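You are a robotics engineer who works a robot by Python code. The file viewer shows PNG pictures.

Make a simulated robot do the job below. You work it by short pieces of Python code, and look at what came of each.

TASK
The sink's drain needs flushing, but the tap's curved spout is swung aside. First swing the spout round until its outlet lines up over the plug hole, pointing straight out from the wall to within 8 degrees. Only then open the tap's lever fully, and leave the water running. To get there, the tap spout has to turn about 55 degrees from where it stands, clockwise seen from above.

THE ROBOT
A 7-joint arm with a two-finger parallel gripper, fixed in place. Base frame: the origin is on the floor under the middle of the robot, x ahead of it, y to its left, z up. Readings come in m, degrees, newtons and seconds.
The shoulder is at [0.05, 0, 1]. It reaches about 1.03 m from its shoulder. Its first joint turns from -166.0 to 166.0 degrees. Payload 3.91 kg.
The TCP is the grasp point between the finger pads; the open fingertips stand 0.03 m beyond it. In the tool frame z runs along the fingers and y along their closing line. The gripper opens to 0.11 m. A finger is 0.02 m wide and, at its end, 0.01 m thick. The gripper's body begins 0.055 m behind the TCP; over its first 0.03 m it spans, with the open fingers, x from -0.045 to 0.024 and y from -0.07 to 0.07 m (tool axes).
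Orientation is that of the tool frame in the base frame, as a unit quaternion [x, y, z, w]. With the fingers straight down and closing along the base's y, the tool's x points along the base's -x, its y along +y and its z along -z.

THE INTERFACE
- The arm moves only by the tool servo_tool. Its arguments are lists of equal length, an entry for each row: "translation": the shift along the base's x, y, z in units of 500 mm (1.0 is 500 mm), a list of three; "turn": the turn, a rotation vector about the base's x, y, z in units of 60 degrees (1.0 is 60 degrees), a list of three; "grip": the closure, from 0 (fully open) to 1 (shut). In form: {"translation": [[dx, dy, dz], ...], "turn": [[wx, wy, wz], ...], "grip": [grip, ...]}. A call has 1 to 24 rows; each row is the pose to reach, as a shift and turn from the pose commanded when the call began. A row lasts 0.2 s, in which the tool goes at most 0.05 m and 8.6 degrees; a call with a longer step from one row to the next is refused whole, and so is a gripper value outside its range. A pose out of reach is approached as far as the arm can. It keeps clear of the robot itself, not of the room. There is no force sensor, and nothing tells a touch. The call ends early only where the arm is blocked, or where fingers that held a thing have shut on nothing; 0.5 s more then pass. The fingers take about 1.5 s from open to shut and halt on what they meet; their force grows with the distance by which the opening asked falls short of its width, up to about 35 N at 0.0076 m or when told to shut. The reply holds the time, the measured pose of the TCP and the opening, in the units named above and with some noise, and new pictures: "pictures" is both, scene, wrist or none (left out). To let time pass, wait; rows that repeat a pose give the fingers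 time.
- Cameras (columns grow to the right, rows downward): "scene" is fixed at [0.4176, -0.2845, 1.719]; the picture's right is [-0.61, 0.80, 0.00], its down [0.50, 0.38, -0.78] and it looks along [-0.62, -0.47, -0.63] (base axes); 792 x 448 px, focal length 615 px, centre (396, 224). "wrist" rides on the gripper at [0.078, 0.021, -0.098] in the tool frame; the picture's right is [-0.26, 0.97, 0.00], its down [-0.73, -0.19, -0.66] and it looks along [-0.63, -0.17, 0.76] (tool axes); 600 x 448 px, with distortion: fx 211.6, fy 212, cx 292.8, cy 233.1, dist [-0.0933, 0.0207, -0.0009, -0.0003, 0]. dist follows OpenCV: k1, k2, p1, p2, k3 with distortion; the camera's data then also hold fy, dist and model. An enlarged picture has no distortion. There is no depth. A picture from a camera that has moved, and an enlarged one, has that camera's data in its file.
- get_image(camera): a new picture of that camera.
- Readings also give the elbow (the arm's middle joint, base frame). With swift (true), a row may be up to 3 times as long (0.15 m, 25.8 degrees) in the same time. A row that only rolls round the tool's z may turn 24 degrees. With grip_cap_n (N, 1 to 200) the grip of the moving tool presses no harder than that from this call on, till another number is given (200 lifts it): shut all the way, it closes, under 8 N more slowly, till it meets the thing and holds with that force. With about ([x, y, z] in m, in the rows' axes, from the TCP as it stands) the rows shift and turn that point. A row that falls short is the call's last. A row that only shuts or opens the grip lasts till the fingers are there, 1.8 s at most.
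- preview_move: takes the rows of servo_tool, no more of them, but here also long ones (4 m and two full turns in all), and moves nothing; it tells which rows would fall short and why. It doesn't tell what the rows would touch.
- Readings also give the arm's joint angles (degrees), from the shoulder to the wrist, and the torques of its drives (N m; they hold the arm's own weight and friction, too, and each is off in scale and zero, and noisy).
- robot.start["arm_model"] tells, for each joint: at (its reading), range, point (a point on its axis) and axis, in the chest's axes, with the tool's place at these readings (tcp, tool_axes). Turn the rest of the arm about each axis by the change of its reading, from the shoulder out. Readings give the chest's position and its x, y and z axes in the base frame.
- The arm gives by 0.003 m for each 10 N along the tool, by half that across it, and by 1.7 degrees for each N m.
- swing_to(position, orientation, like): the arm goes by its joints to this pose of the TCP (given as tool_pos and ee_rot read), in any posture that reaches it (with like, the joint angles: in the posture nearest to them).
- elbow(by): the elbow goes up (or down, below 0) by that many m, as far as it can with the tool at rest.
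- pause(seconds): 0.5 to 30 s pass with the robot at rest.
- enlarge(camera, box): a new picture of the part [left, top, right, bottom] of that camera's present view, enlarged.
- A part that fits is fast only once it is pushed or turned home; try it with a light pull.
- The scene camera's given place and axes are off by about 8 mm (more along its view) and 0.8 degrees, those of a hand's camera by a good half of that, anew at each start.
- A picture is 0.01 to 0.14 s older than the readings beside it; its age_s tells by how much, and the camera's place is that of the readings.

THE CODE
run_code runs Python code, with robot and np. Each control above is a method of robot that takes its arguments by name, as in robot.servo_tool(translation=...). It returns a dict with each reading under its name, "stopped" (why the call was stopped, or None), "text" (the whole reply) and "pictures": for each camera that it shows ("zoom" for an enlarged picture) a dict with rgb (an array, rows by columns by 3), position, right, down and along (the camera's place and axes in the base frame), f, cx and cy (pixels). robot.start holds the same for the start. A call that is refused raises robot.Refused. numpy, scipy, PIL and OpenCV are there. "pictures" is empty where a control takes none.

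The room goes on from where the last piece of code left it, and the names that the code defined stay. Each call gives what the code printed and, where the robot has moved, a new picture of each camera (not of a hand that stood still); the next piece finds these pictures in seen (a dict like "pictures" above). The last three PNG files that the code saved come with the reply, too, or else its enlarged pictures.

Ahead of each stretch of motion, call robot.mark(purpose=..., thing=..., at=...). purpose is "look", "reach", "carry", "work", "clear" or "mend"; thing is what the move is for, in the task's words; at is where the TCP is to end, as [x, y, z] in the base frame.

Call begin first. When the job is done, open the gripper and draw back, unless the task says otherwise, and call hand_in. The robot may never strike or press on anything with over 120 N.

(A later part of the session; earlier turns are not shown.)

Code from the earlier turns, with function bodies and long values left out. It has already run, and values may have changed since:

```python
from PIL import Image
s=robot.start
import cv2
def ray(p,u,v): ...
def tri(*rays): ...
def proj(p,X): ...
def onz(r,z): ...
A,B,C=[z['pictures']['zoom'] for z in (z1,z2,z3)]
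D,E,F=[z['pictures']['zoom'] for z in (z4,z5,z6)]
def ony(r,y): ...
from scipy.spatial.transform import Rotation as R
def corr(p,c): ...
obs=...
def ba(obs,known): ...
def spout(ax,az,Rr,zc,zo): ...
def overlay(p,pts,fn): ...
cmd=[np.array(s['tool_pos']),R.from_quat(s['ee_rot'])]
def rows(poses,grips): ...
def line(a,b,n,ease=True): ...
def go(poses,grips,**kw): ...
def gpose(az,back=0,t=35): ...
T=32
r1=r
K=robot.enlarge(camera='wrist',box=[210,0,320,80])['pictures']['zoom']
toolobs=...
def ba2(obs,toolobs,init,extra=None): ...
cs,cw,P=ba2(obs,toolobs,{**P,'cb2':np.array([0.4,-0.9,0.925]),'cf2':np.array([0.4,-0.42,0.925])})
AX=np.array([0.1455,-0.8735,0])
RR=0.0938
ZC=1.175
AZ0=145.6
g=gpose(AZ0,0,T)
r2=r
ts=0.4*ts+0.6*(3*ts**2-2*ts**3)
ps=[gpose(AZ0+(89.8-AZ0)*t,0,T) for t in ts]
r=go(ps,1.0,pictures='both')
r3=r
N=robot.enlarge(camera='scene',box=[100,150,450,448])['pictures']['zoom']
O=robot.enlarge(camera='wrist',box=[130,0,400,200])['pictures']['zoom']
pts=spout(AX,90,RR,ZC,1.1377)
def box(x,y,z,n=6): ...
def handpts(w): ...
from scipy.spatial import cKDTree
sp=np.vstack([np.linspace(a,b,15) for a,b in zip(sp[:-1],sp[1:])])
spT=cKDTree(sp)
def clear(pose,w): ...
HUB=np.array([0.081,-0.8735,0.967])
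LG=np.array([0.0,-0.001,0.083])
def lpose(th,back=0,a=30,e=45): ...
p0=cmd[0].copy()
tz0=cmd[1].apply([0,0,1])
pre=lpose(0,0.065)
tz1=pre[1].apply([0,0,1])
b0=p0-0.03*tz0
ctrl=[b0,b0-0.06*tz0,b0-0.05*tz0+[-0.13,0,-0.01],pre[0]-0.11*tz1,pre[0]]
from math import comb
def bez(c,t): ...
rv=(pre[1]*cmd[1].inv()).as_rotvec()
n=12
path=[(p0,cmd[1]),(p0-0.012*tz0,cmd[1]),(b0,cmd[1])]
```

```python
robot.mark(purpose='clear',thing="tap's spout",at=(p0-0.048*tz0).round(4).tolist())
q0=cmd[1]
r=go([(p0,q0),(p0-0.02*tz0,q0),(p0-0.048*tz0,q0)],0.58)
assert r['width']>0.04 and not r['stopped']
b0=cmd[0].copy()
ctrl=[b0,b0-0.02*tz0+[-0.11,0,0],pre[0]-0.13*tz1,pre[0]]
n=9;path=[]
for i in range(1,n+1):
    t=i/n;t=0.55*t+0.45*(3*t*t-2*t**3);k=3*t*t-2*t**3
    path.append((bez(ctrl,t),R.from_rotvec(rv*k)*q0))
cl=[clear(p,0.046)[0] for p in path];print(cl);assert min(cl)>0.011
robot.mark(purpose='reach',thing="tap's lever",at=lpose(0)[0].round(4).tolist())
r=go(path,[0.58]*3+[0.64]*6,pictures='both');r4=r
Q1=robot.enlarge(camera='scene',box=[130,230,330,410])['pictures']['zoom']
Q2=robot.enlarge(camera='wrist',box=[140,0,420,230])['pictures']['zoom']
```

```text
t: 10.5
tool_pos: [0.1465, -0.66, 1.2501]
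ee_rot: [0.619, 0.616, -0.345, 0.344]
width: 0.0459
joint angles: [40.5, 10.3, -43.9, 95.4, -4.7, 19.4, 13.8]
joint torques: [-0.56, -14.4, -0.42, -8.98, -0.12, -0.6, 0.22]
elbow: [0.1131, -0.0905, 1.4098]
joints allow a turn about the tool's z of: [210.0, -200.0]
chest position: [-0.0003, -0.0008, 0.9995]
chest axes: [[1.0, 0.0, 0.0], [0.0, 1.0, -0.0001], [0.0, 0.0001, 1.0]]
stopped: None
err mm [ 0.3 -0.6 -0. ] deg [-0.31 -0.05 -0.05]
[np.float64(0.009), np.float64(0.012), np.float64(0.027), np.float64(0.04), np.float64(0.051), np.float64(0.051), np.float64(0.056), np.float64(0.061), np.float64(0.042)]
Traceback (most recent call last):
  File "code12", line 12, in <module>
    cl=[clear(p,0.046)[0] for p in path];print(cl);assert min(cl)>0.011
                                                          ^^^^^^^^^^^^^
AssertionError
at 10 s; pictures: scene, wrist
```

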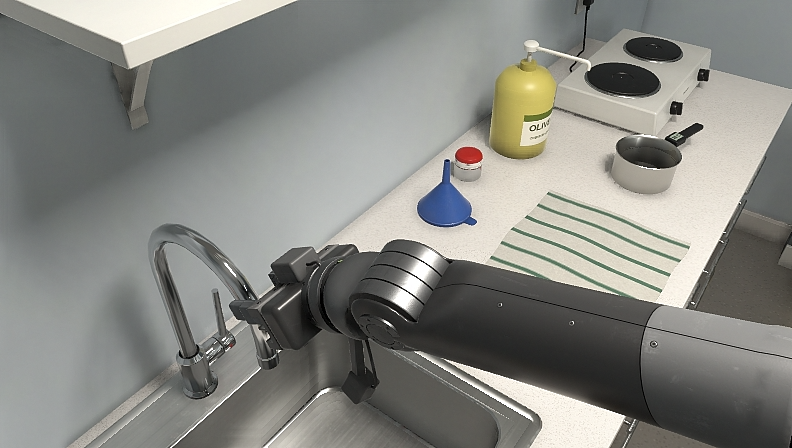

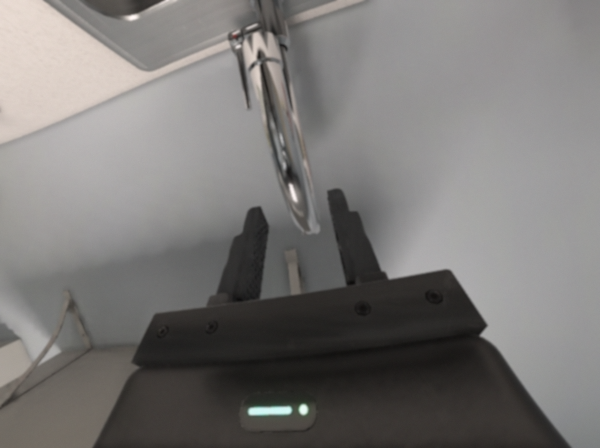

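```python
O2=robot.enlarge(camera='wrist',box=[190,0,350,120])['pictures']['zoom']
ctrl=[b0,b0-0.045*tz0+[-0.03,0,0],b0-0.01*tz0+[-0.13,0,-0.01],pre[0]-0.10*tz1,pre[0]]
n=10;path=[]
for i in range(1,n+1):
    t=i/n;t=0.55*t+0.45*(3*t*t-2*t**3);k=3*t*t-2*t**3
    path.append((bez(ctrl,t),R.from_rotvec(rv*k)*q0))
cl=[float(clear(p,0.046)[0]) for p in path];print(cl);assert min(cl)>0.013
robot.mark(purpose='reach',thing="tap's lever",at=lpose(0)[0].round(4).tolist())
r=go(path,[0.58]*3+[0.64]*7,pictures='both');r4=r
Q1=robot.enlarge(camera='scene',box=[130,230,330,410])['pictures']['zoom']
Q2=robot.enlarge(camera='wrist',box=[140,0,420,230])['pictures']['zoom']
```

```text
[0.02, 0.023, 0.023, 0.026, 0.04, 0.052, 0.05, 0.056, 0.06, 0.042]
t: 12.9
tool_pos: [0.0571, -0.8337, 1.0956]
ee_rot: [0.462, 0.801, -0.19, 0.33]
width: 0.0405
joint angles: [86.0, 43.5, -18.3, 59.2, 51.0, 49.6, -59.7]
joint torques: [-0.66, -31.35, -0.54, -8.08, 0.63, -0.12, 0.11]
elbow: [0.0615, -0.3163, 1.2792]
joints allow a turn about the tool's z of: [240.0, -160.0]
chest position: [-0.0003, -0.0009, 0.9995]
chest axes: [[1.0, 0.0001, 0.0], [-0.0001, 1.0, 0.0], [0.0, 0.0, 1.0]]
stopped: None
err mm [-0.9  1.  -0.4] deg [0.22 0.09 0.06]
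at 13 s; pictures: scene, wrist, 030_zoom.png, 032_zoom.png, 033_zoom.png
```

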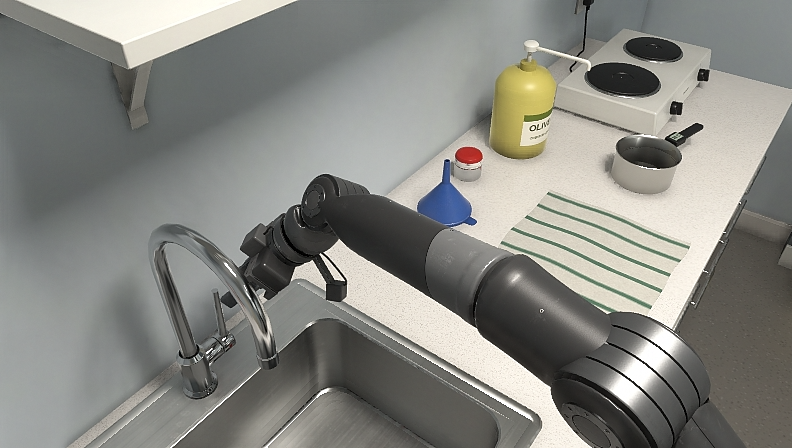

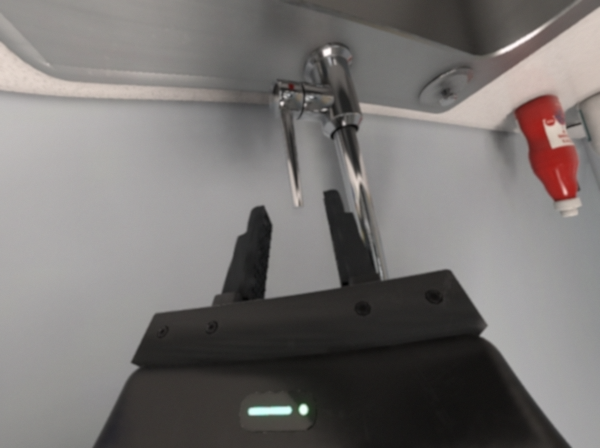

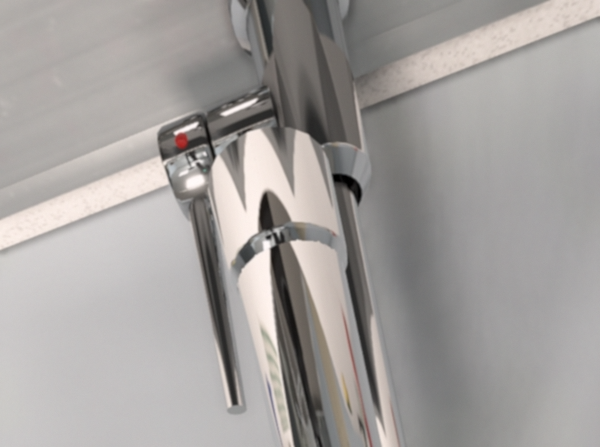

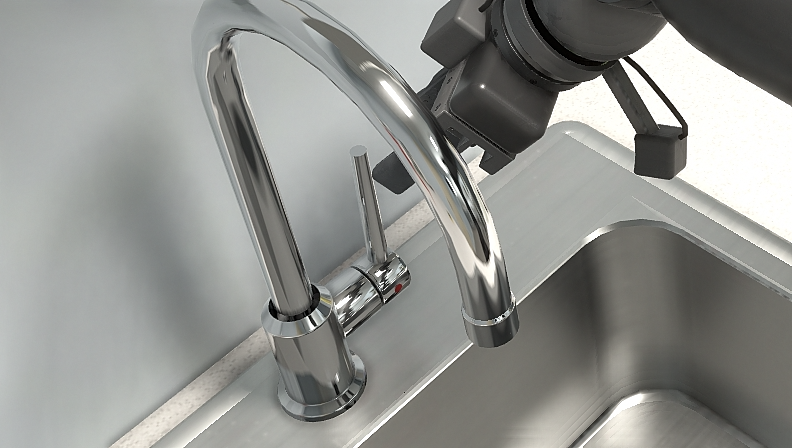

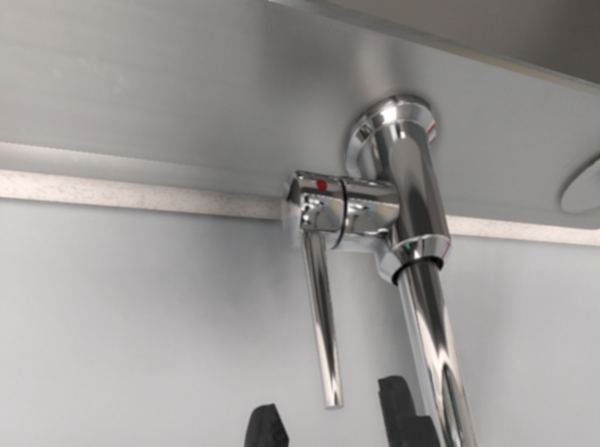

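```python
obs['levtip']+=[('w',O2,236,409),('w',Q2,334.5,406.5)]
obs['red']+=[('w',O2,181.5,141),('w',Q2,322,186)]
obs['collar']+=[('w',Q2,417,272)]
obs['foot']=[('s',B,405,186),('w',E,280,163),('w',Q2,313,235),('w',O2,201,201)]
obs['ring2']=[('s',Q1,489,309),('w',O2,289,265)]
cs,cw,P=ba2(obs,toolobs,P)
d=P['ring2']-P['collar'];print('spout now',np.hypot(*d[:2]),np.degrees(np.arctan2(d[1],d[0])))
Q3=robot.enlarge(camera='wrist',box=[255,55,375,145])['pictures']['zoom']
```

```text
levtip s [0.  0.5]
   levtip w [ 0.2 -0.5]
   levtip w [ 0.3 -0.2]
   levtip w [-0.2  0.5]
   red s [-0.4 -0.4]
   red w [ 0.  -0.2]
   red w [0.6 0.4]
   red w [-0.  -0.1]
   red w [-0.5 -0.4]
   collar s [ 0.2 -0.2]
   collar w [ 0.4 -0.5]
   collar w [-2.2  1.1]
   collar w [ 0.6 -0.4]
   ring s [-0.9 -1.7]
   ring w [-0.5 -0.2]
   ring w [ 0.5 -0.5]
   cb s [0.3 0. ]
   cb w [-1.6  1.3]
   cf s [-0.   0.5]
   cf w [-0.4 -0.1]
   towel s [-0.2 -0.2]
   towel w [ 0.3 -0.1]
   br1 s [-0.  -0.6]
   br1 w [ 0.3 -0.2]
   br2 s [0.  0.7]
   br2 w [-0.3  0.3]
   cb2 w [ 0.5 -0.4]
   cf2 w [ 0.  -0.3]
   foot s [0.  0.4]
   foot w [0.6 0.2]
   foot w [-0.3  0.1]
   foot w [0.1 0.2]
   ring2 s [ 0.1 -0.3]
   ring2 w [ 0.1 -0.1]
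   tip s [ 5.4 -0.5]
   tip s [-0.8 -0.3]
   tip s [1.9 4.3]
   tip s [-1.4  3.6]
   tip w [-2.5  5.2]
   tip w [-2.5  7.3]
cost 13.718065903413764 s [-0.0002  0.0031 -0.0048] [-0.7  -0.05  0.28] w [-0.0012 -0.0029 -0.0041] [0.16 0.   0.08] tip 0.027645434041041715
levtip [ 0.0803 -0.8767  1.0704]
red [ 0.0884 -0.8601  0.9665]
collar [ 0.1462 -0.8762  0.9981]
ring [-0.0087 -0.7685  1.1365]
cb [-0.1161 -0.9228  0.9124]
cf [-0.1166 -0.4228  0.9133]
towel [-0.3066 -0.6575  0.9142]
br1 [ 0.0673 -0.9453  1.3234]
br2 [ 0.0906 -0.944   1.3236]
cb2 [ 0.4127 -0.9241  0.913 ]
cf2 [ 0.413  -0.4229  0.9127]
foot [ 0.0868 -0.877   0.9794]
ring2 [ 0.1464 -0.6843  1.1373]
spout now 0.19188904351559866 89.93407519361136
at 13 s; pictures: 035_zoom.png
```

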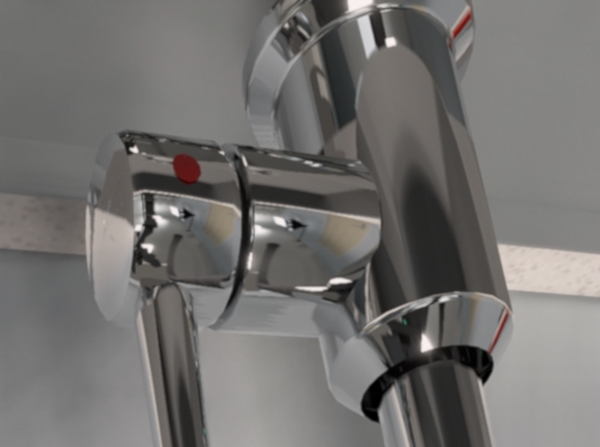

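```python
HUB=np.array([0.0818,-0.8765,0.964]);LG=np.array([0,0,0.084])
g=lpose(0)
robot.mark(purpose='reach',thing="tap's lever",at=g[0].round(4).tolist())
r=go(line(tuple(cmd),g,4)+[g],[0.66,0.7,0.73,0.75,1.0],grip_cap_n=14,pictures='both');r5=r
Q4=robot.enlarge(camera='scene',box=[130,230,330,410])['pictures']['zoom']
Q5=robot.enlarge(camera='wrist',box=[160,60,440,290])['pictures']['zoom']
```

```text
t: 15.8
tool_pos: [0.0808, -0.8769, 1.0478]
ee_rot: [0.463, 0.8, -0.186, 0.333]
width: 0.0127
joint angles: [86.0, 52.5, -17.6, 49.2, 51.2, 49.2, -56.4]
joint torques: [1.42, -34.8, -1.5, -10.06, 0.43, -0.86, -0.06]
elbow: [0.0623, -0.3549, 1.227]
joints allow a turn about the tool's z of: [230.0, -150.0]
chest position: [-0.0003, -0.0009, 0.9995]
chest axes: [[1.0, 0.0001, 0.0], [-0.0001, 1.0, 0.0001], [0.0, -0.0001, 1.0]]
stopped: None
err mm [-1.  -0.4 -0.2] deg [ 0.44 -0.46  0.13]
at 16 s; pictures: scene, wrist, 037_zoom.png, 038_zoom.png
```

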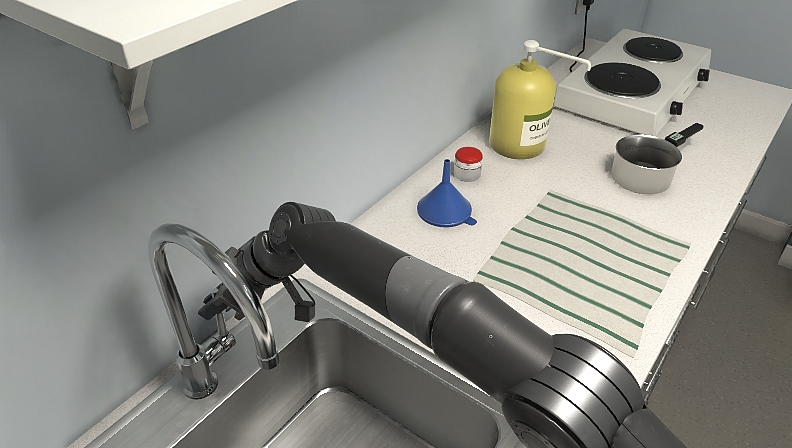

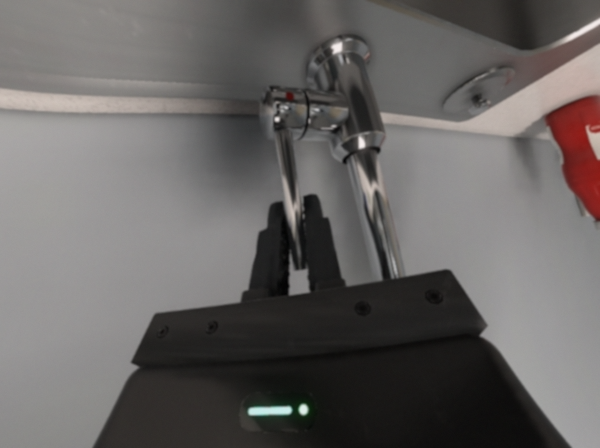

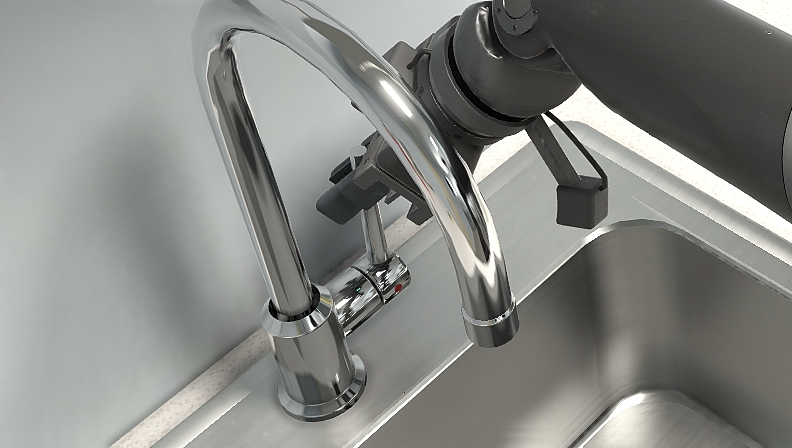

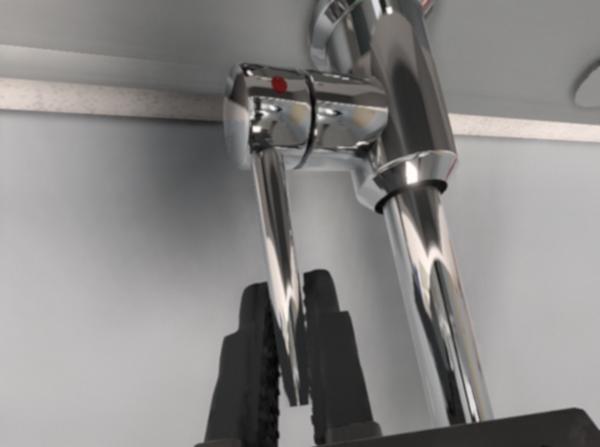

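```python
HUB=HUB+[-0.001,0,0]
ps=[lpose(t) for t in (3,8,13,16)]
robot.mark(purpose='work',thing="tap's lever",at=ps[-1][0].round(4).tolist())
r=go(ps,1.0,pictures='both');r6=r
def look():
    return robot.enlarge(camera='scene',box=[130,250,330,448])['pictures']['zoom'],robot.enlarge(camera='wrist',box=[160,60,440,290])['pictures']['zoom']
V6=look()
```

```text
t: 16.9
tool_pos: [0.0821, -0.8555, 1.0449]
ee_rot: [0.414, 0.764, -0.294, 0.399]
width: 0.0131
joint angles: [93.5, 43.2, -0.1, 71.3, 69.8, 26.1, -91.3]
joint torques: [1.09, -32.39, 0.11, -8.19, -0.02, 0.03, -0.17]
elbow: [0.0295, -0.3167, 1.2799]
joints allow a turn about the tool's z of: [260.0, -170.0]
chest position: [-0.0003, -0.001, 0.9995]
chest axes: [[1.0, 0.0, 0.0], [0.0, 1.0, 0.0002], [0.0, -0.0002, 1.0]]
stopped: None
err mm [ 1.3 -2.2  0.2] deg [ 0.35 -1.06  0.22]
at 18 s; pictures: scene, wrist, 041_zoom.png, 042_zoom.png
```

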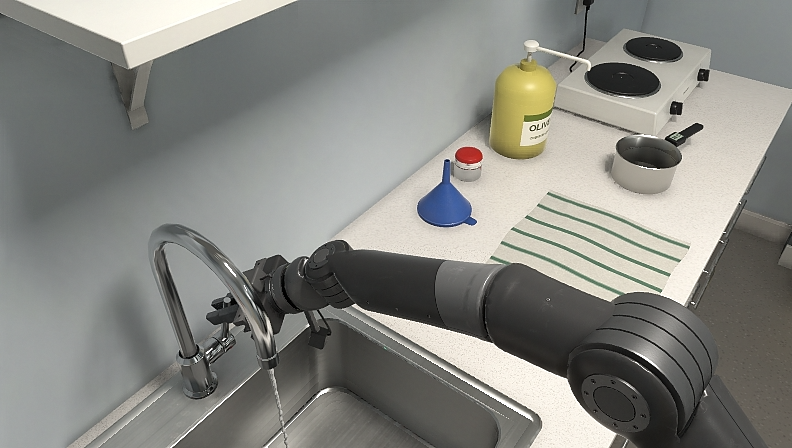

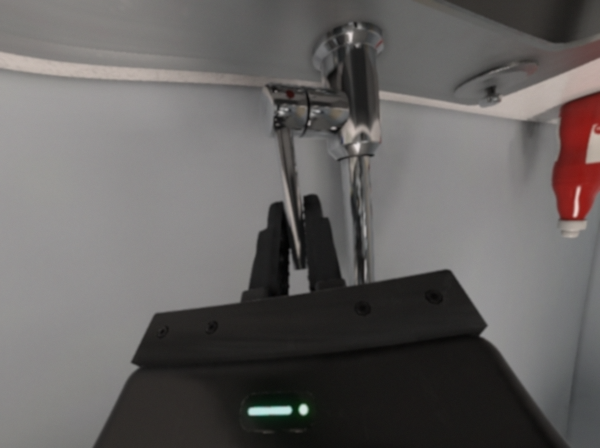

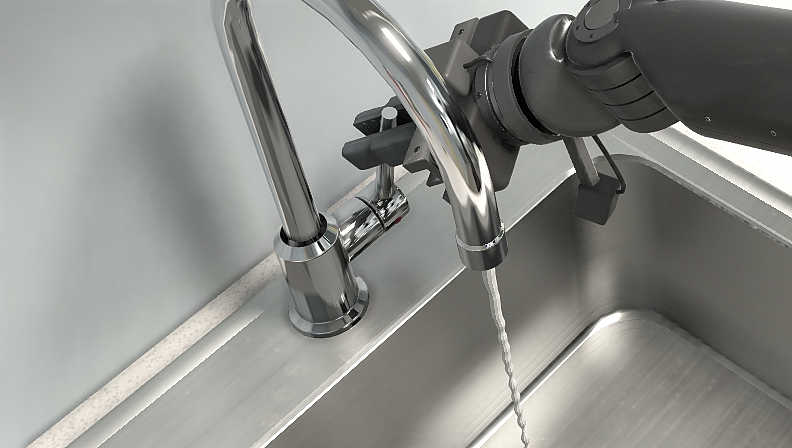

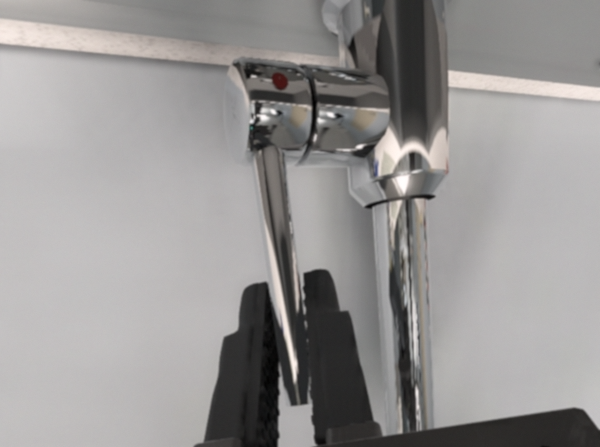

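```python
ps=[lpose(t,e=45+(t-16)*0.25) for t in (19,24,29,32)]
robot.mark(purpose='work',thing="tap's lever",at=ps[-1][0].round(4).tolist())
r=go(ps,1.0,pictures='both');r7=r
V7=look()
def levang(p,u,v):
    th=np.arange(-5,100,0.25)
    X=np.array([HUB+R.from_rotvec([-np.radians(t),0,0]).apply(P['levtip']-HUB) for t in th])
    e=np.linalg.norm(proj(corr(p,cs),X)-[u,v],axis=1);return th[e.argmin()],e.min().round(1)
print(levang(Q1,359,150),levang(V6[0],389,113))
```

```text
t: 19.0
tool_pos: [0.0798, -0.8321, 1.0353]
ee_rot: [0.368, 0.73, -0.387, 0.427]
width: 0.0132
joint angles: [102.1, 40.7, 13.3, 84.1, 117.6, 20.6, -151.2]
joint torques: [-0.22, -30.32, 3.03, -7.29, -0.43, 0.83, -0.06]
elbow: [-0.005, -0.2991, 1.2921]
joints allow a turn about the tool's z of: [360.0, -30.0]
chest position: [-0.0003, -0.001, 0.9995]
chest axes: [[1.0, 0.0, 0.0], [0.0, 1.0, 0.0002], [0.0, -0.0002, 1.0]]
stopped: None
err mm [-1.  -0.1  0.1] deg [ 0.14 -0.88  0.34]
(np.float64(0.0), np.float64(1.8)) (np.float64(13.75), np.float64(0.4))
at 19 s; pictures: scene, wrist, 045_zoom.png, 046_zoom.png
```

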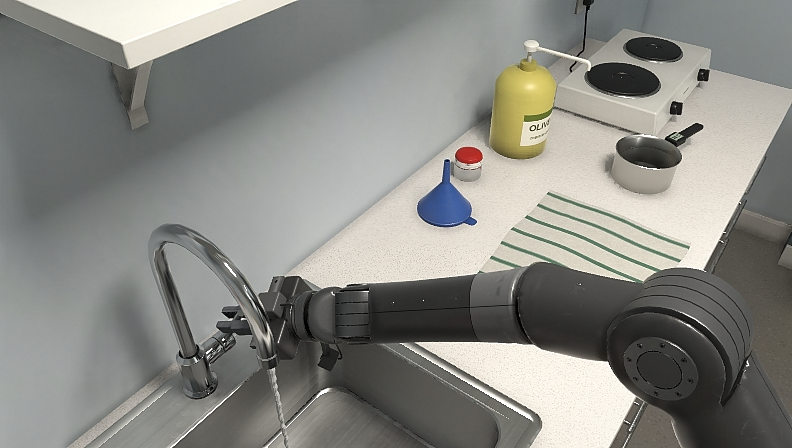

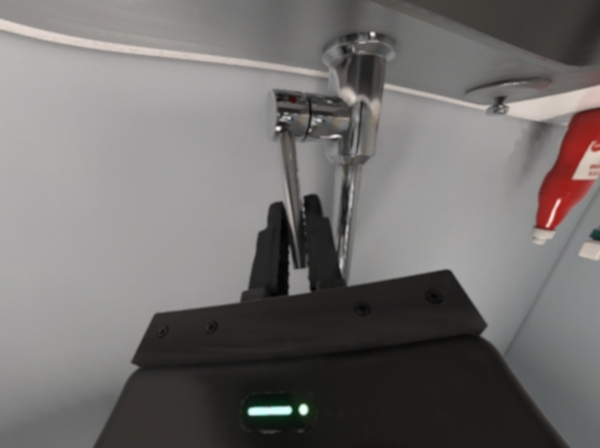

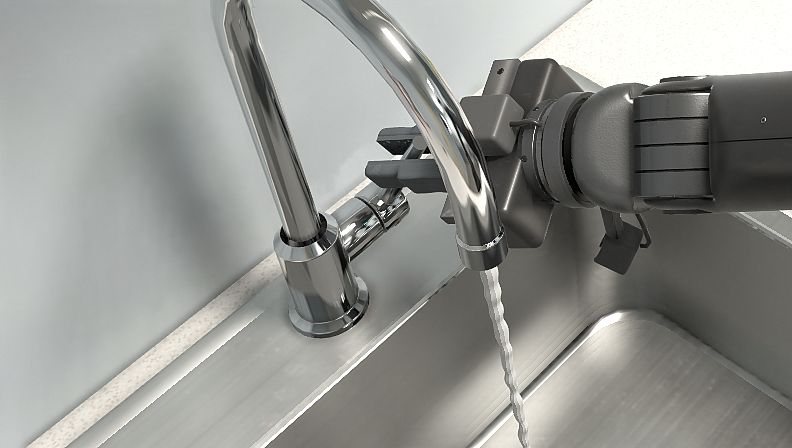

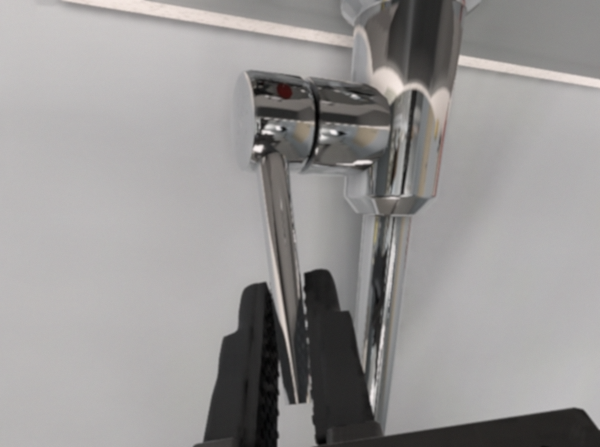

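```python
sp=spout(P['collar'],89.9,0.096,1.174,1.118);sp=np.vstack([np.linspace(a,b,15) for a,b in zip(sp[:-1],sp[1:])]);spT=cKDTree(sp)
for th in (45,52,60,75,90):
    print('th',th)
    for e in (55,65,75,90,105,120,135):
        if e-th<0 or e-th>60: continue
        print('  e',e,[(a,*[float(v) for v in clear(lpose(th,a=a,e=e),0.013)[:2]]) for a in (-30,-15,0,15,30,45)])
for sched in ([(32,30,49),(45,24,68),(60,8,92),(75,-10,115),(90,-25,130)],[(32,30,49),(45,32,60),(60,40,70),(75,50,78),(90,60,85)]):
    sc=np.array(sched);ths=np.arange(36,91,4.5)
    ps=[lpose(t,a=np.interp(t,sc[:,0],sc[:,1]),e=np.interp(t,sc[:,0],sc[:,2])) for t in ths]
    print(robot.preview_move(**rows(ps,[1]*len(ps)))['text'])
hp=np.vstack([box((-.024,.024),(-.062,.062),(-.075,-.055),2),box((-.032,.032),(-.065,.065),(-.11,-.075),2)])
overlay(corr(V7[0],cs),cmd[0]+cmd[1].apply(hp),'a.png')
```

```text
th 45
  e 55 [(-30, -0.007, -0.004), (-15, 0.005, -0.003), (0, 0.02, 0.012), (15, 0.035, 0.016), (30, 0.041, 0.023), (45, 0.043, 0.037)]
  e 65 [(-30, -0.011, -0.006), (-15, -0.0, -0.006), (0, 0.009, 0.012), (15, 0.016, 0.016), (30, 0.028, 0.019), (45, 0.039, 0.027)]
  e 75 [(-30, -0.009, -0.005), (-15, -0.0, -0.005), (0, 0.008, 0.014), (15, 0.009, 0.014), (30, 0.013, 0.019), (45, 0.018, 0.02)]
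  e 90 [(-30, -0.008, -0.005), (-15, 0.001, -0.006), (0, 0.008, 0.014), (15, -0.002, 0.017), (30, -0.007, 0.021), (45, -0.01, 0.016)]
  e 105 [(-30, 0.008, -0.001), (-15, 0.012, 0.001), (0, 0.008, 0.017), (15, -0.007, 0.019), (30, -0.01, 0.02), (45, -0.01, 0.017)]
th 52
  e 55 [(-30, 0.014, -0.003), (-15, 0.029, -0.002), (0, 0.042, 0.008), (15, 0.046, 0.008), (30, 0.046, 0.02), (45, 0.048, 0.033)]
  e 65 [(-30, 0.004, -0.006), (-15, 0.009, -0.006), (0, 0.021, 0.005), (15, 0.033, 0.01), (30, 0.044, 0.013), (45, 0.048, 0.024)]
  e 75 [(-30, 0.003, -0.006), (-15, 0.009, -0.006), (0, 0.009, 0.005), (15, 0.011, 0.01), (30, 0.02, 0.012), (45, 0.031, 0.013)]
  e 90 [(-30, 0.003, -0.005), (-15, 0.008, -0.005), (0, 0.008, 0.013), (15, -0.002, 0.008), (30, -0.008, 0.005), (45, -0.005, 0.001)]
  e 105 [(-30, 0.014, -0.005), (-15, 0.009, -0.001), (0, 0.008, 0.014), (15, -0.011, 0.013), (30, -0.011, 0.001), (45, -0.011, -0.005)]
th 60
  e 65 [(-30, 0.025, -0.005), (-15, 0.036, -0.006), (0, 0.047, 0.0), (15, 0.05, 0.002), (30, 0.05, 0.01), (45, 0.052, 0.021)]
  e 75 [(-30, 0.018, -0.006), (-15, 0.019, -0.006), (0, 0.026, -0.002), (15, 0.036, 0.004), (30, 0.047, 0.003), (45, 0.053, 0.01)]
  e 90 [(-30, 0.019, -0.006), (-15, 0.017, -0.006), (0, 0.008, 0.001), (15, 0.002, 0.003), (30, 0.01, -0.002), (45, 0.016, 0.0)]
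  e 105 [(-30, 0.018, -0.007), (-15, 0.017, -0.001), (0, 0.008, 0.012), (15, -0.011, 0.002), (30, -0.007, -0.002), (45, -0.009, -0.003)]
  e 120 [(-30, 0.025, 0.001), (-15, 0.02, 0.006), (0, 0.008, 0.014), (15, -0.01, 0.0), (30, -0.012, -0.003), (45, -0.01, -0.003)]
th 75
  e 75 [(-30, 0.057, -0.004), (-15, 0.057, -0.004), (0, 0.058, -0.006), (15, 0.057, -0.004), (30, 0.057, 0.0), (45, 0.057, 0.009)]
  e 90 [(-30, 0.043, -0.005), (-15, 0.043, -0.005), (0, 0.045, -0.006), (15, 0.055, -0.005), (30, 0.057, -0.004), (45, 0.059, -0.004)]
  e 105 [(-30, 0.045, -0.007), (-15, 0.032, -0.002), (0, 0.013, -0.006), (15, 0.015, -0.006), (30, 0.02, -0.006), (45, 0.018, -0.004)]
  e 120 [(-30, 0.044, 0.003), (-15, 0.032, 0.01), (0, 0.008, 0.004), (15, -0.008, -0.003), (30, -0.007, -0.005), (45, -0.009, -0.005)]
  e 135 [(-30, 0.045, 0.017), (-15, 0.031, 0.017), (0, 0.008, 0.014), (15, -0.009, -0.002), (30, -0.011, -0.004), (45, -0.008, -0.005)]
th 90
  e 90 [(-30, 0.059, -0.004), (-15, 0.059, -0.005), (0, 0.06, -0.005), (15, 0.059, -0.005), (30, 0.059, -0.004), (45, 0.059, -0.004)]
  e 105 [(-30, 0.059, -0.005), (-15, 0.06, -0.005), (0, 0.059, -0.006), (15, 0.059, -0.005), (30, 0.06, -0.005), (45, 0.062, -0.004)]
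  e 120 [(-30, 0.059, 0.005), (-15, 0.048, 0.002), (0, 0.027, -0.005), (15, 0.032, -0.003), (30, 0.032, -0.004), (45, 0.026, -0.005)]
  e 135 [(-30, 0.059, 0.021), (-15, 0.045, 0.012), (0, 0.008, 0.001), (15, -0.006, -0.005), (30, -0.007, -0.004), (45, 0.005, -0.005)]
every row is in reach
would fall short: row 11, 12, 13 (row 11: joint 5, 7 at its end (1 is at the shoulder); short by 0.009 m and 6.0 degrees; another posture of the arm reaches the last pose)
at 19 s; pictures: scene, wrist, a.png
```

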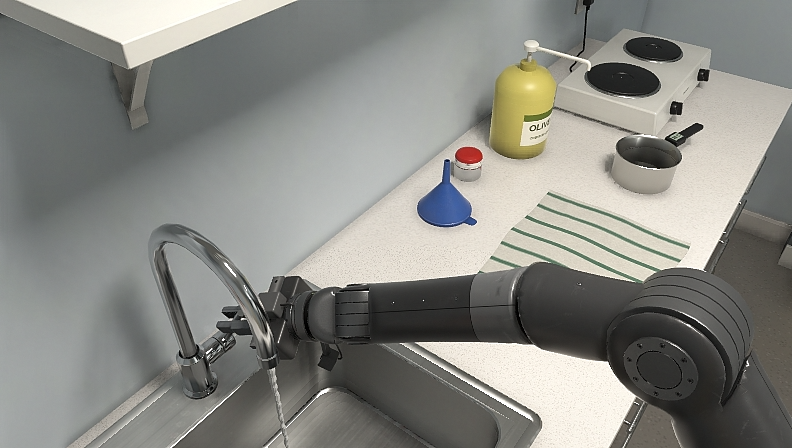

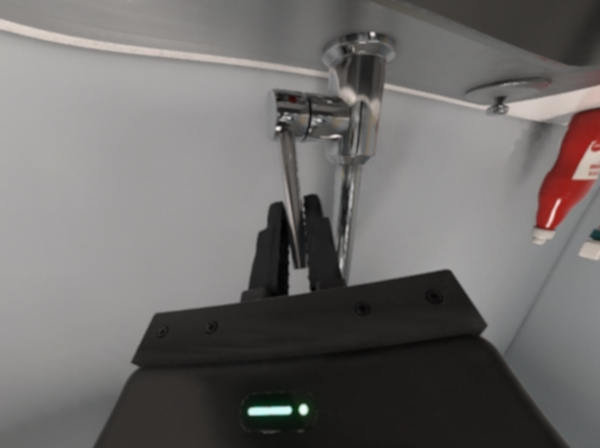

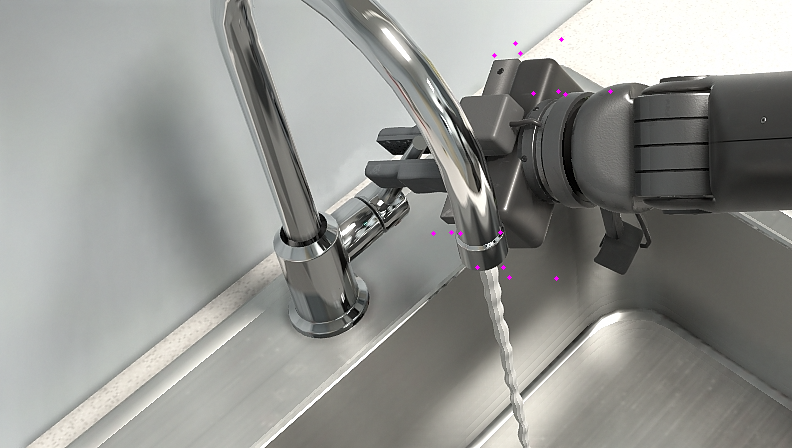

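```python
sc=np.array([(32,30,49),(45,30,61),(60,35,71),(75,45,80)])
def lp(t,back=0): return lpose(t,back,a=np.interp(t,sc[:,0],sc[:,1]),e=np.interp(t,sc[:,0],sc[:,2]))
ps=[lp(t) for t in (35,40,44,47)]
print(robot.preview_move(**rows(ps,[1]*len(ps)))['text'])
robot.mark(purpose='work',thing="tap's lever",at=ps[-1][0].round(4).tolist())
r=go(ps,1.0,pictures='both');r8=r
V8=look()
```

```text
every row is in reach
t: 20.3
tool_pos: [0.0799, -0.8193, 1.026]
ee_rot: [0.357, 0.725, -0.439, 0.391]
width: 0.0153
joint angles: [90.1, 38.5, -2.7, 89.6, 137.5, 26.1, -166.5]
joint torques: [-3.01, -23.02, 2.15, -1.1, -0.97, -0.02, -0.15]
elbow: [0.047, -0.2927, 1.3057]
joints allow a turn about the tool's z of: [360.0, -90.0]
chest position: [-0.0004, -0.001, 0.9995]
chest axes: [[1.0, 0.0, 0.0001], [0.0, 1.0, 0.0002], [-0.0001, -0.0002, 1.0]]
stopped: None
err mm [-0.9 -4.2  4.7] deg [ 0.02 -1.    0.72]
at 22 s; pictures: scene, wrist, 053_zoom.png, 054_zoom.png
```

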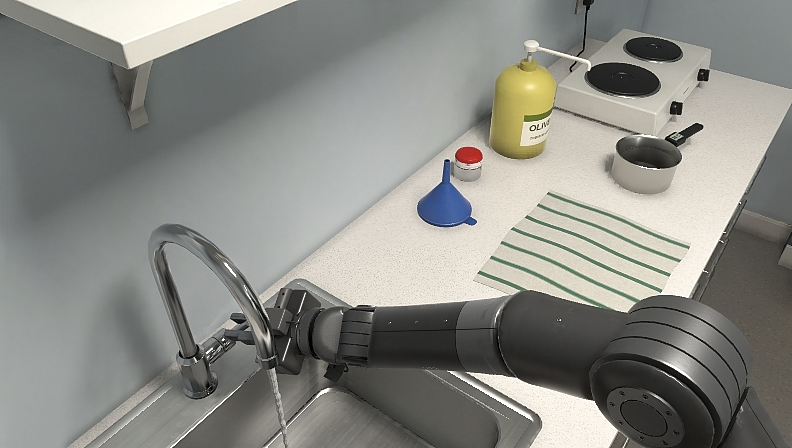

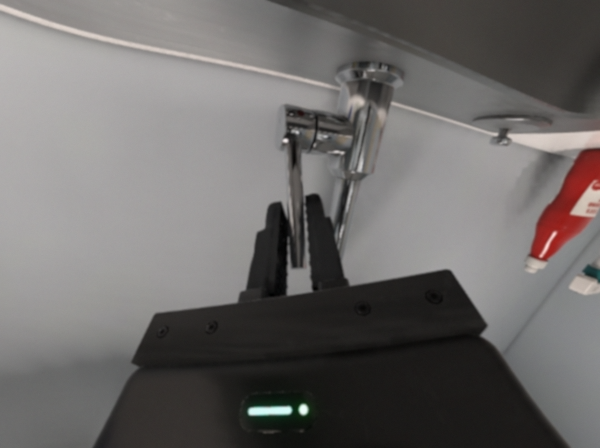

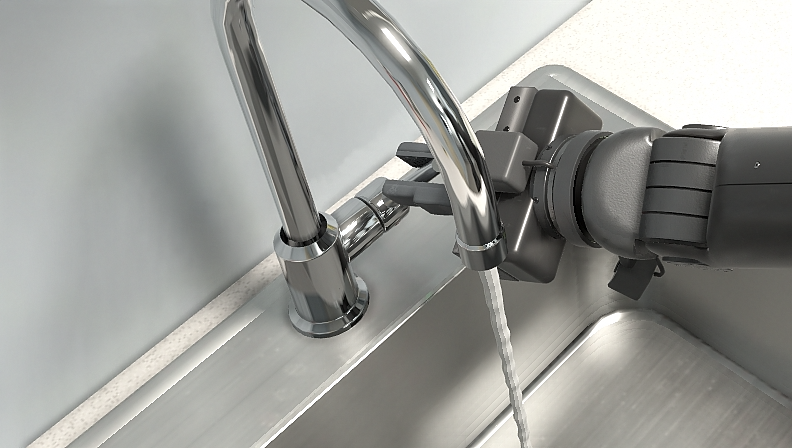

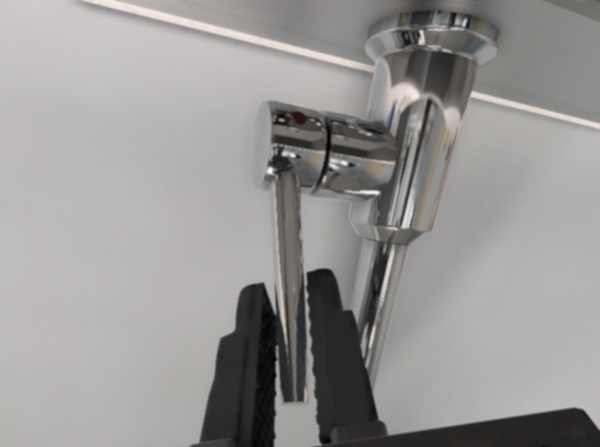

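```python
def levangw(p,u,v,pt):
    th=np.arange(-5,100,0.25)
    X=np.array([HUB+R.from_rotvec([-np.radians(t),0,0]).apply(P[pt]-HUB) for t in th])
    e=np.linalg.norm(proj(corr(p,cw),X)-[u,v],axis=1);return float(th[e.argmin()]),float(e.min().round(1))
for V,tip,red in ((Q5,(299,404),(279,84)),(V6[1],(299,403),(280,80)),(V7[1],(297,402),(285,92)),(V8[1],(295,401),(299,118))):
    print(levangw(V,*tip,'levtip'),levangw(V,*red,'red'))
am=s['arm_model']
def fk(q):
    Rm=R.identity();t=np.zeros(3);ax=[];pt=[]
    for i in range(7):
        a=Rm.apply(am['axis'][i]);p=Rm.apply(am['point'][i])+t;ax.append(a);pt.append(p)
        dR=R.from_rotvec(a*np.radians(q[i]-am['at'][i]));Rm=dR*Rm;t=dR.apply(t-p)+p
    return np.array(ax),np.array(pt),Rm.apply(am['tcp'])+t
def gfeat(q):
    ax,pt,tcp=fk(q);cols=[]
    for X,k in ((pt[3],3),(pt[5],5),(tcp,7),(pt[4],4)):
        cols.append([np.cross(ax[i],X-pt[i])[2] if i<k else 0 for i in range(7)])
    return np.array(cols).T
fr=[s,r1,r2,r3,r4]
m=np.linalg.lstsq(np.vstack([gfeat(x['joint angles']) for x in fr]),np.concatenate([x['joint torques'] for x in fr]),rcond=None)[0]
for x in fr+[r5,r6,r7,r8]:
    ax,pt,tcp=fk(x['joint angles']);Jt=np.cross(ax,tcp-pt);dt=np.array(x['joint torques'])-gfeat(x['joint angles'])@m
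    f=np.linalg.lstsq(Jt,dt,rcond=None)[0];print(x['t'],'force by hand',f.round(1),'resid',(dt-Jt@f).round(1))
q=np.array(r8['tool_pos'])+R.from_quat(r8['ee_rot']).apply(handpts(0.015));print('lowest',q[q[:,2].argmin()])
print(fk(r8['joint angles'])[1]+[0,0,1])
```

```text
(0.25, 1.6) (3.25, 2.9)
(14.5, 5.0) (21.25, 3.6)
(30.5, 5.3) (33.75, 5.2)
(42.25, 6.5) (48.75, 2.1)
0.0 force by hand [2.4 1.8 0.9] resid [ 0.2 -0.1  0.4  0.2 -0.3 -0.3  0.2]
2.9 force by hand [ 0.7  0.9 -0.4] resid [ 0.4  0.1  0.7 -0.1 -0.1  0.   0.1]
5.8 force by hand [ 1.1 -0.4 -0.8] resid [ 0.   0.1  0.1 -0.3 -0.3  0.2  0. ]
9.0 force by hand [1.1 3.  0.2] resid [ 0.5 -0.1  0.6 -0.   0.   0.1  0.2]
12.9 force by hand [1.2 2.2 0.1] resid [ 0.4 -0.1  0.7  0.1 -0.1 -0.1  0.1]
15.8 force by hand [-0.8 -4.   1.3] resid [ 0.6  0.2  0.9 -0.5 -0.3  0.5 -0.1]
16.9 force by hand [-1.2  4.2  1.6] resid [ 0.2  0.   0.3 -0.1 -0.5  0.  -0.2]
19.0 force by hand [0.4 4.1 1.5] resid [ 0.2  0.   0.4 -0.1 -0.7 -0.4 -0.1]
20.3 force by hand [ 3.3 10.  -6.7] resid [ 0.  -0.   0.1 -0.1 -0.4 -0.3 -0.1]
lowest [ 0.05194088 -0.71341658  0.94744436]
[[ 0.05        0.          0.8202    ]
 [ 0.05        0.          1.0002    ]
 [ 0.04981841 -0.07842946  1.09882924]
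 [ 0.04765482 -0.29243438  1.30426427]
 [ 0.04141258 -0.4174912   1.25658065]
 [ 0.02827416 -0.63132854  1.08892708]
 [ 0.0459903  -0.69555436  1.06745191]]
at 22 s; pictures: none, as the robot has not moved
```

```python
ps=[(lp(t)[0],cmd[1]) for t in (49,51)]
robot.mark(purpose='work',thing="tap's lever",at=ps[-1][0].round(4).tolist())
r=go(ps,1.0,pictures='both');r9=r
V9=look()
def force(x):
    ax,pt,tcp=fk(x['joint angles']);Jt=np.cross(ax,tcp-pt);dt=np.array(x['joint torques'])-gfeat(x['joint angles'])@m
    return np.linalg.lstsq(Jt,dt,rcond=None)[0].round(1)
print(force(r9))
```

```text
t: 22.9
tool_pos: [0.0777, -0.8138, 1.0216]
ee_rot: [0.358, 0.724, -0.443, 0.389]
width: 0.0146
joint angles: [86.6, 38.4, -7.8, 90.9, 138.4, 28.2, -165.1]
joint torques: [-4.73, -21.69, 3.4, -0.46, -1.49, 0.14, 0.06]
elbow: [0.0618, -0.29, 1.3012]
joints allow a turn about the tool's z of: [360.0, -90.0]
chest position: [-0.0005, -0.0009, 0.9995]
chest axes: [[1.0, 0.0001, 0.0003], [-0.0001, 1.0, 0.0001], [-0.0003, -0.0001, 1.0]]
stopped: None
err mm [-3.1 -2.6  4.7] deg [-0.24 -0.77  0.32]
[ 5.7 10.  -8.1]
at 23 s; pictures: scene, wrist, 057_zoom.png, 058_zoom.png
```

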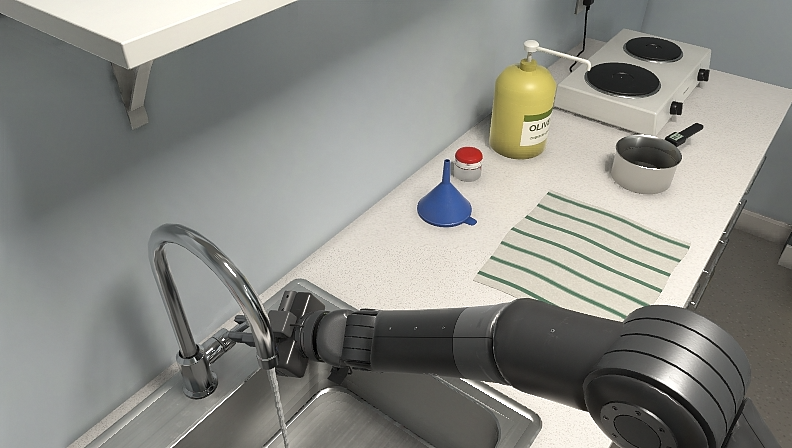

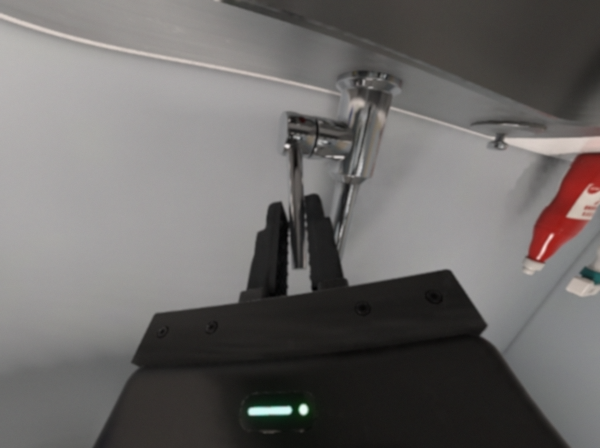

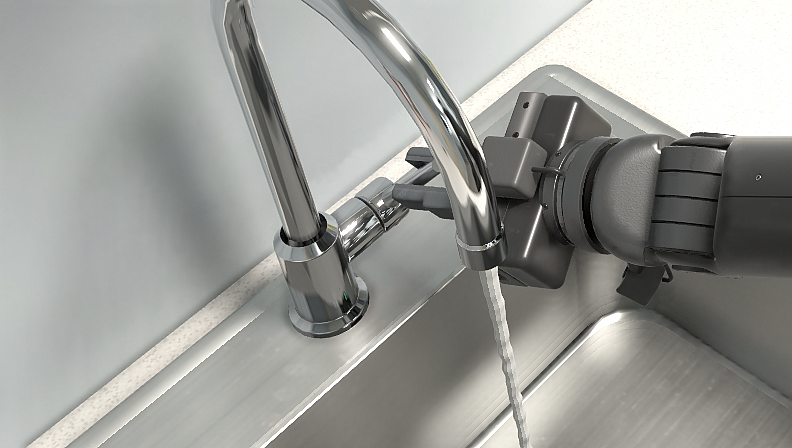

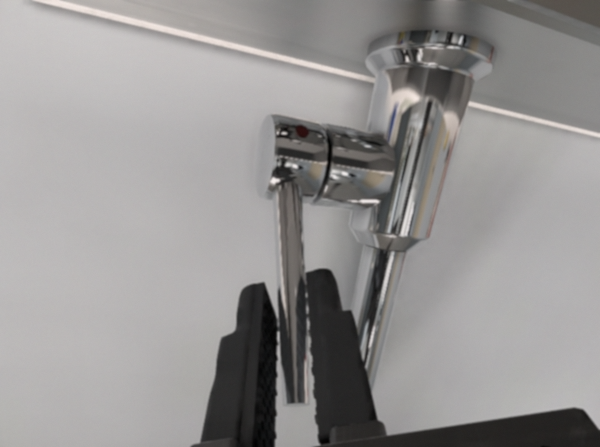

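```python
print(levangw(V9[1],297,403,'levtip'),levangw(V9[1],302,132,'red'))
ims=[]
for V in (V7,V8,V9):
    im=cv2.resize(V[0]['rgb'][140:250,345:455],None,fx=4,fy=4,interpolation=cv2.INTER_CUBIC)
    ims.append(im)
Image.fromarray(np.hstack(ims)).save('a.png')
X9=robot.enlarge(camera='scene',box=[200,305,270,370])['pictures']['zoom']
pp=np.vstack([[HUB+R.from_rotvec([-np.radians(t),0,0]).apply(q-HUB) for q in np.linspace(P['foot'],P['levtip'],14)] for t in (35,45,55)])
overlay(corr(X9,cs),pp,'b.png')
```

```text
(40.5, 4.5) (46.0, 0.6)
at 23 s; pictures: a.png, b.png
```

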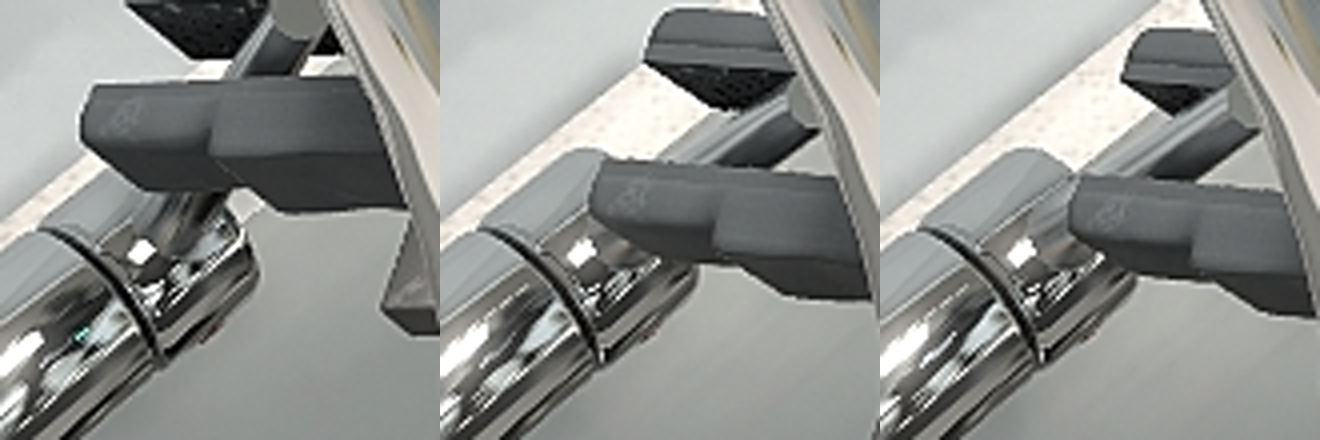

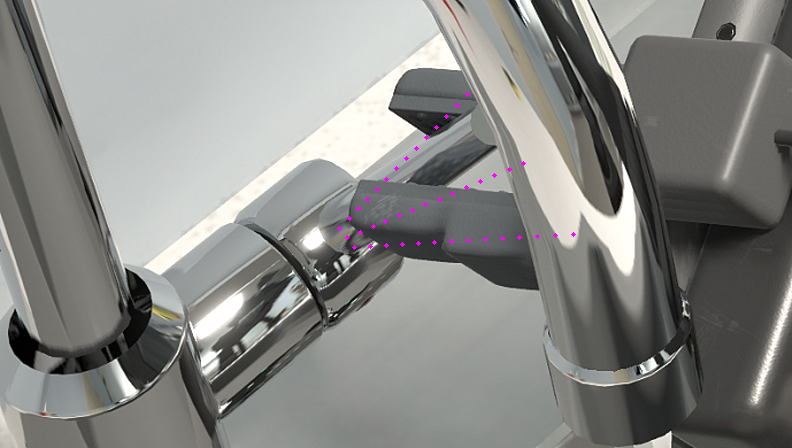

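```python
rod=np.array([HUB+R.from_rotvec([-np.radians(40),0,0]).apply(q-HUB) for q in np.linspace(P['foot'],P['levtip'],60)]);rodT=cKDTree(rod)
pa=lp(47)[0]+[-0.002,0,0];qa=cmd[1];tz=qa.apply([0,0,1])
end=np.array([-0.04,-0.66,1.13]);qe=lpose(12)[1]
ctrl=[pa,pa-0.05*tz,pa-0.11*tz,end];rv=(qe*qa.inv()).as_rotvec()
n=8;path=[(pa,qa),(pa,qa)]
for i in range(1,n+1):
    t=i/n;t=0.5*t+0.5*(3*t*t-2*t**3);k=np.clip((t-0.2)/0.8,0,1)
    path.append((bez(ctrl,t),R.from_rotvec(rv*k)*qa))
path=[(cmd[0].copy(),qa)]+path[2:]
ok=True
for p in path:
    c=clear(p,0.04);rc=rodT.query(p[0]+p[1].apply(handpts(0.04)))[0].min()-0.0065
    print(p[0].round(3),c,round(rc,3));ok&=rc>0.005 and c[0]>0.012 and c[1]>0.008 and c[3]>0.01
pv=robot.preview_move(**rows(path,[0.63]*len(path)))['text'];print(pv,ok)
assert ok and 'every row' in pv
robot.mark(purpose='clear',thing="tap's lever",at=end.tolist())
r=go(path,[0.63]*5+[0.5,0.3,0.1,0.0],pictures='both');r10=r
Y1=robot.enlarge(camera='scene',box=[130,250,330,448])['pictures']['zoom']
Y2=robot.enlarge(camera='wrist',box=[200,0,600,300])['pictures']['zoom']
```

```text
[ 0.081 -0.811  1.017] [0.04  0.016 0.093 0.022] 0.006
[ 0.076 -0.803  1.025] [0.039 0.019 0.101 0.03 ] 0.01
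[ 0.071 -0.786  1.032] [0.039 0.02  0.119 0.037] 0.011
[ 0.063 -0.764  1.041] [0.042 0.026 0.139 0.052] 0.019
[ 0.05  -0.74   1.054] [0.047 0.042 0.163 0.072] 0.042
[ 0.031 -0.716  1.071] [0.065 0.069 0.187 0.096] 0.072
[ 0.007 -0.693  1.091] [0.09  0.093 0.21  0.123] 0.107
[-0.018 -0.674  1.112] [0.113 0.118 0.229 0.15 ] 0.141
[-0.04 -0.66  1.13] [0.134 0.14  0.242 0.172] 0.169
every row is in reach True
t: 25.8
tool_pos: [-0.0401, -0.6585, 1.1316]
ee_rot: [0.425, 0.777, -0.272, 0.376]
width: 0.1098
joint angles: [93.2, 16.9, -17.7, 100.4, 72.3, 42.0, -99.5]
joint torques: [-0.73, -19.49, -0.13, -8.31, 0.75, 0.3, 0.17]
elbow: [0.0298, -0.1599, 1.3914]
joints allow a turn about the tool's z of: [270.0, -70.0]
chest position: [-0.0003, -0.0008, 0.9995]
chest axes: [[1.0, 0.0, 0.0], [0.0, 1.0, 0.0], [0.0, 0.0, 1.0]]
stopped: None
err mm [-0.1  1.5  1.6] deg [0.31 0.12 0.07]
at 26 s; pictures: scene, wrist, 063_zoom.png, 064_zoom.png
```

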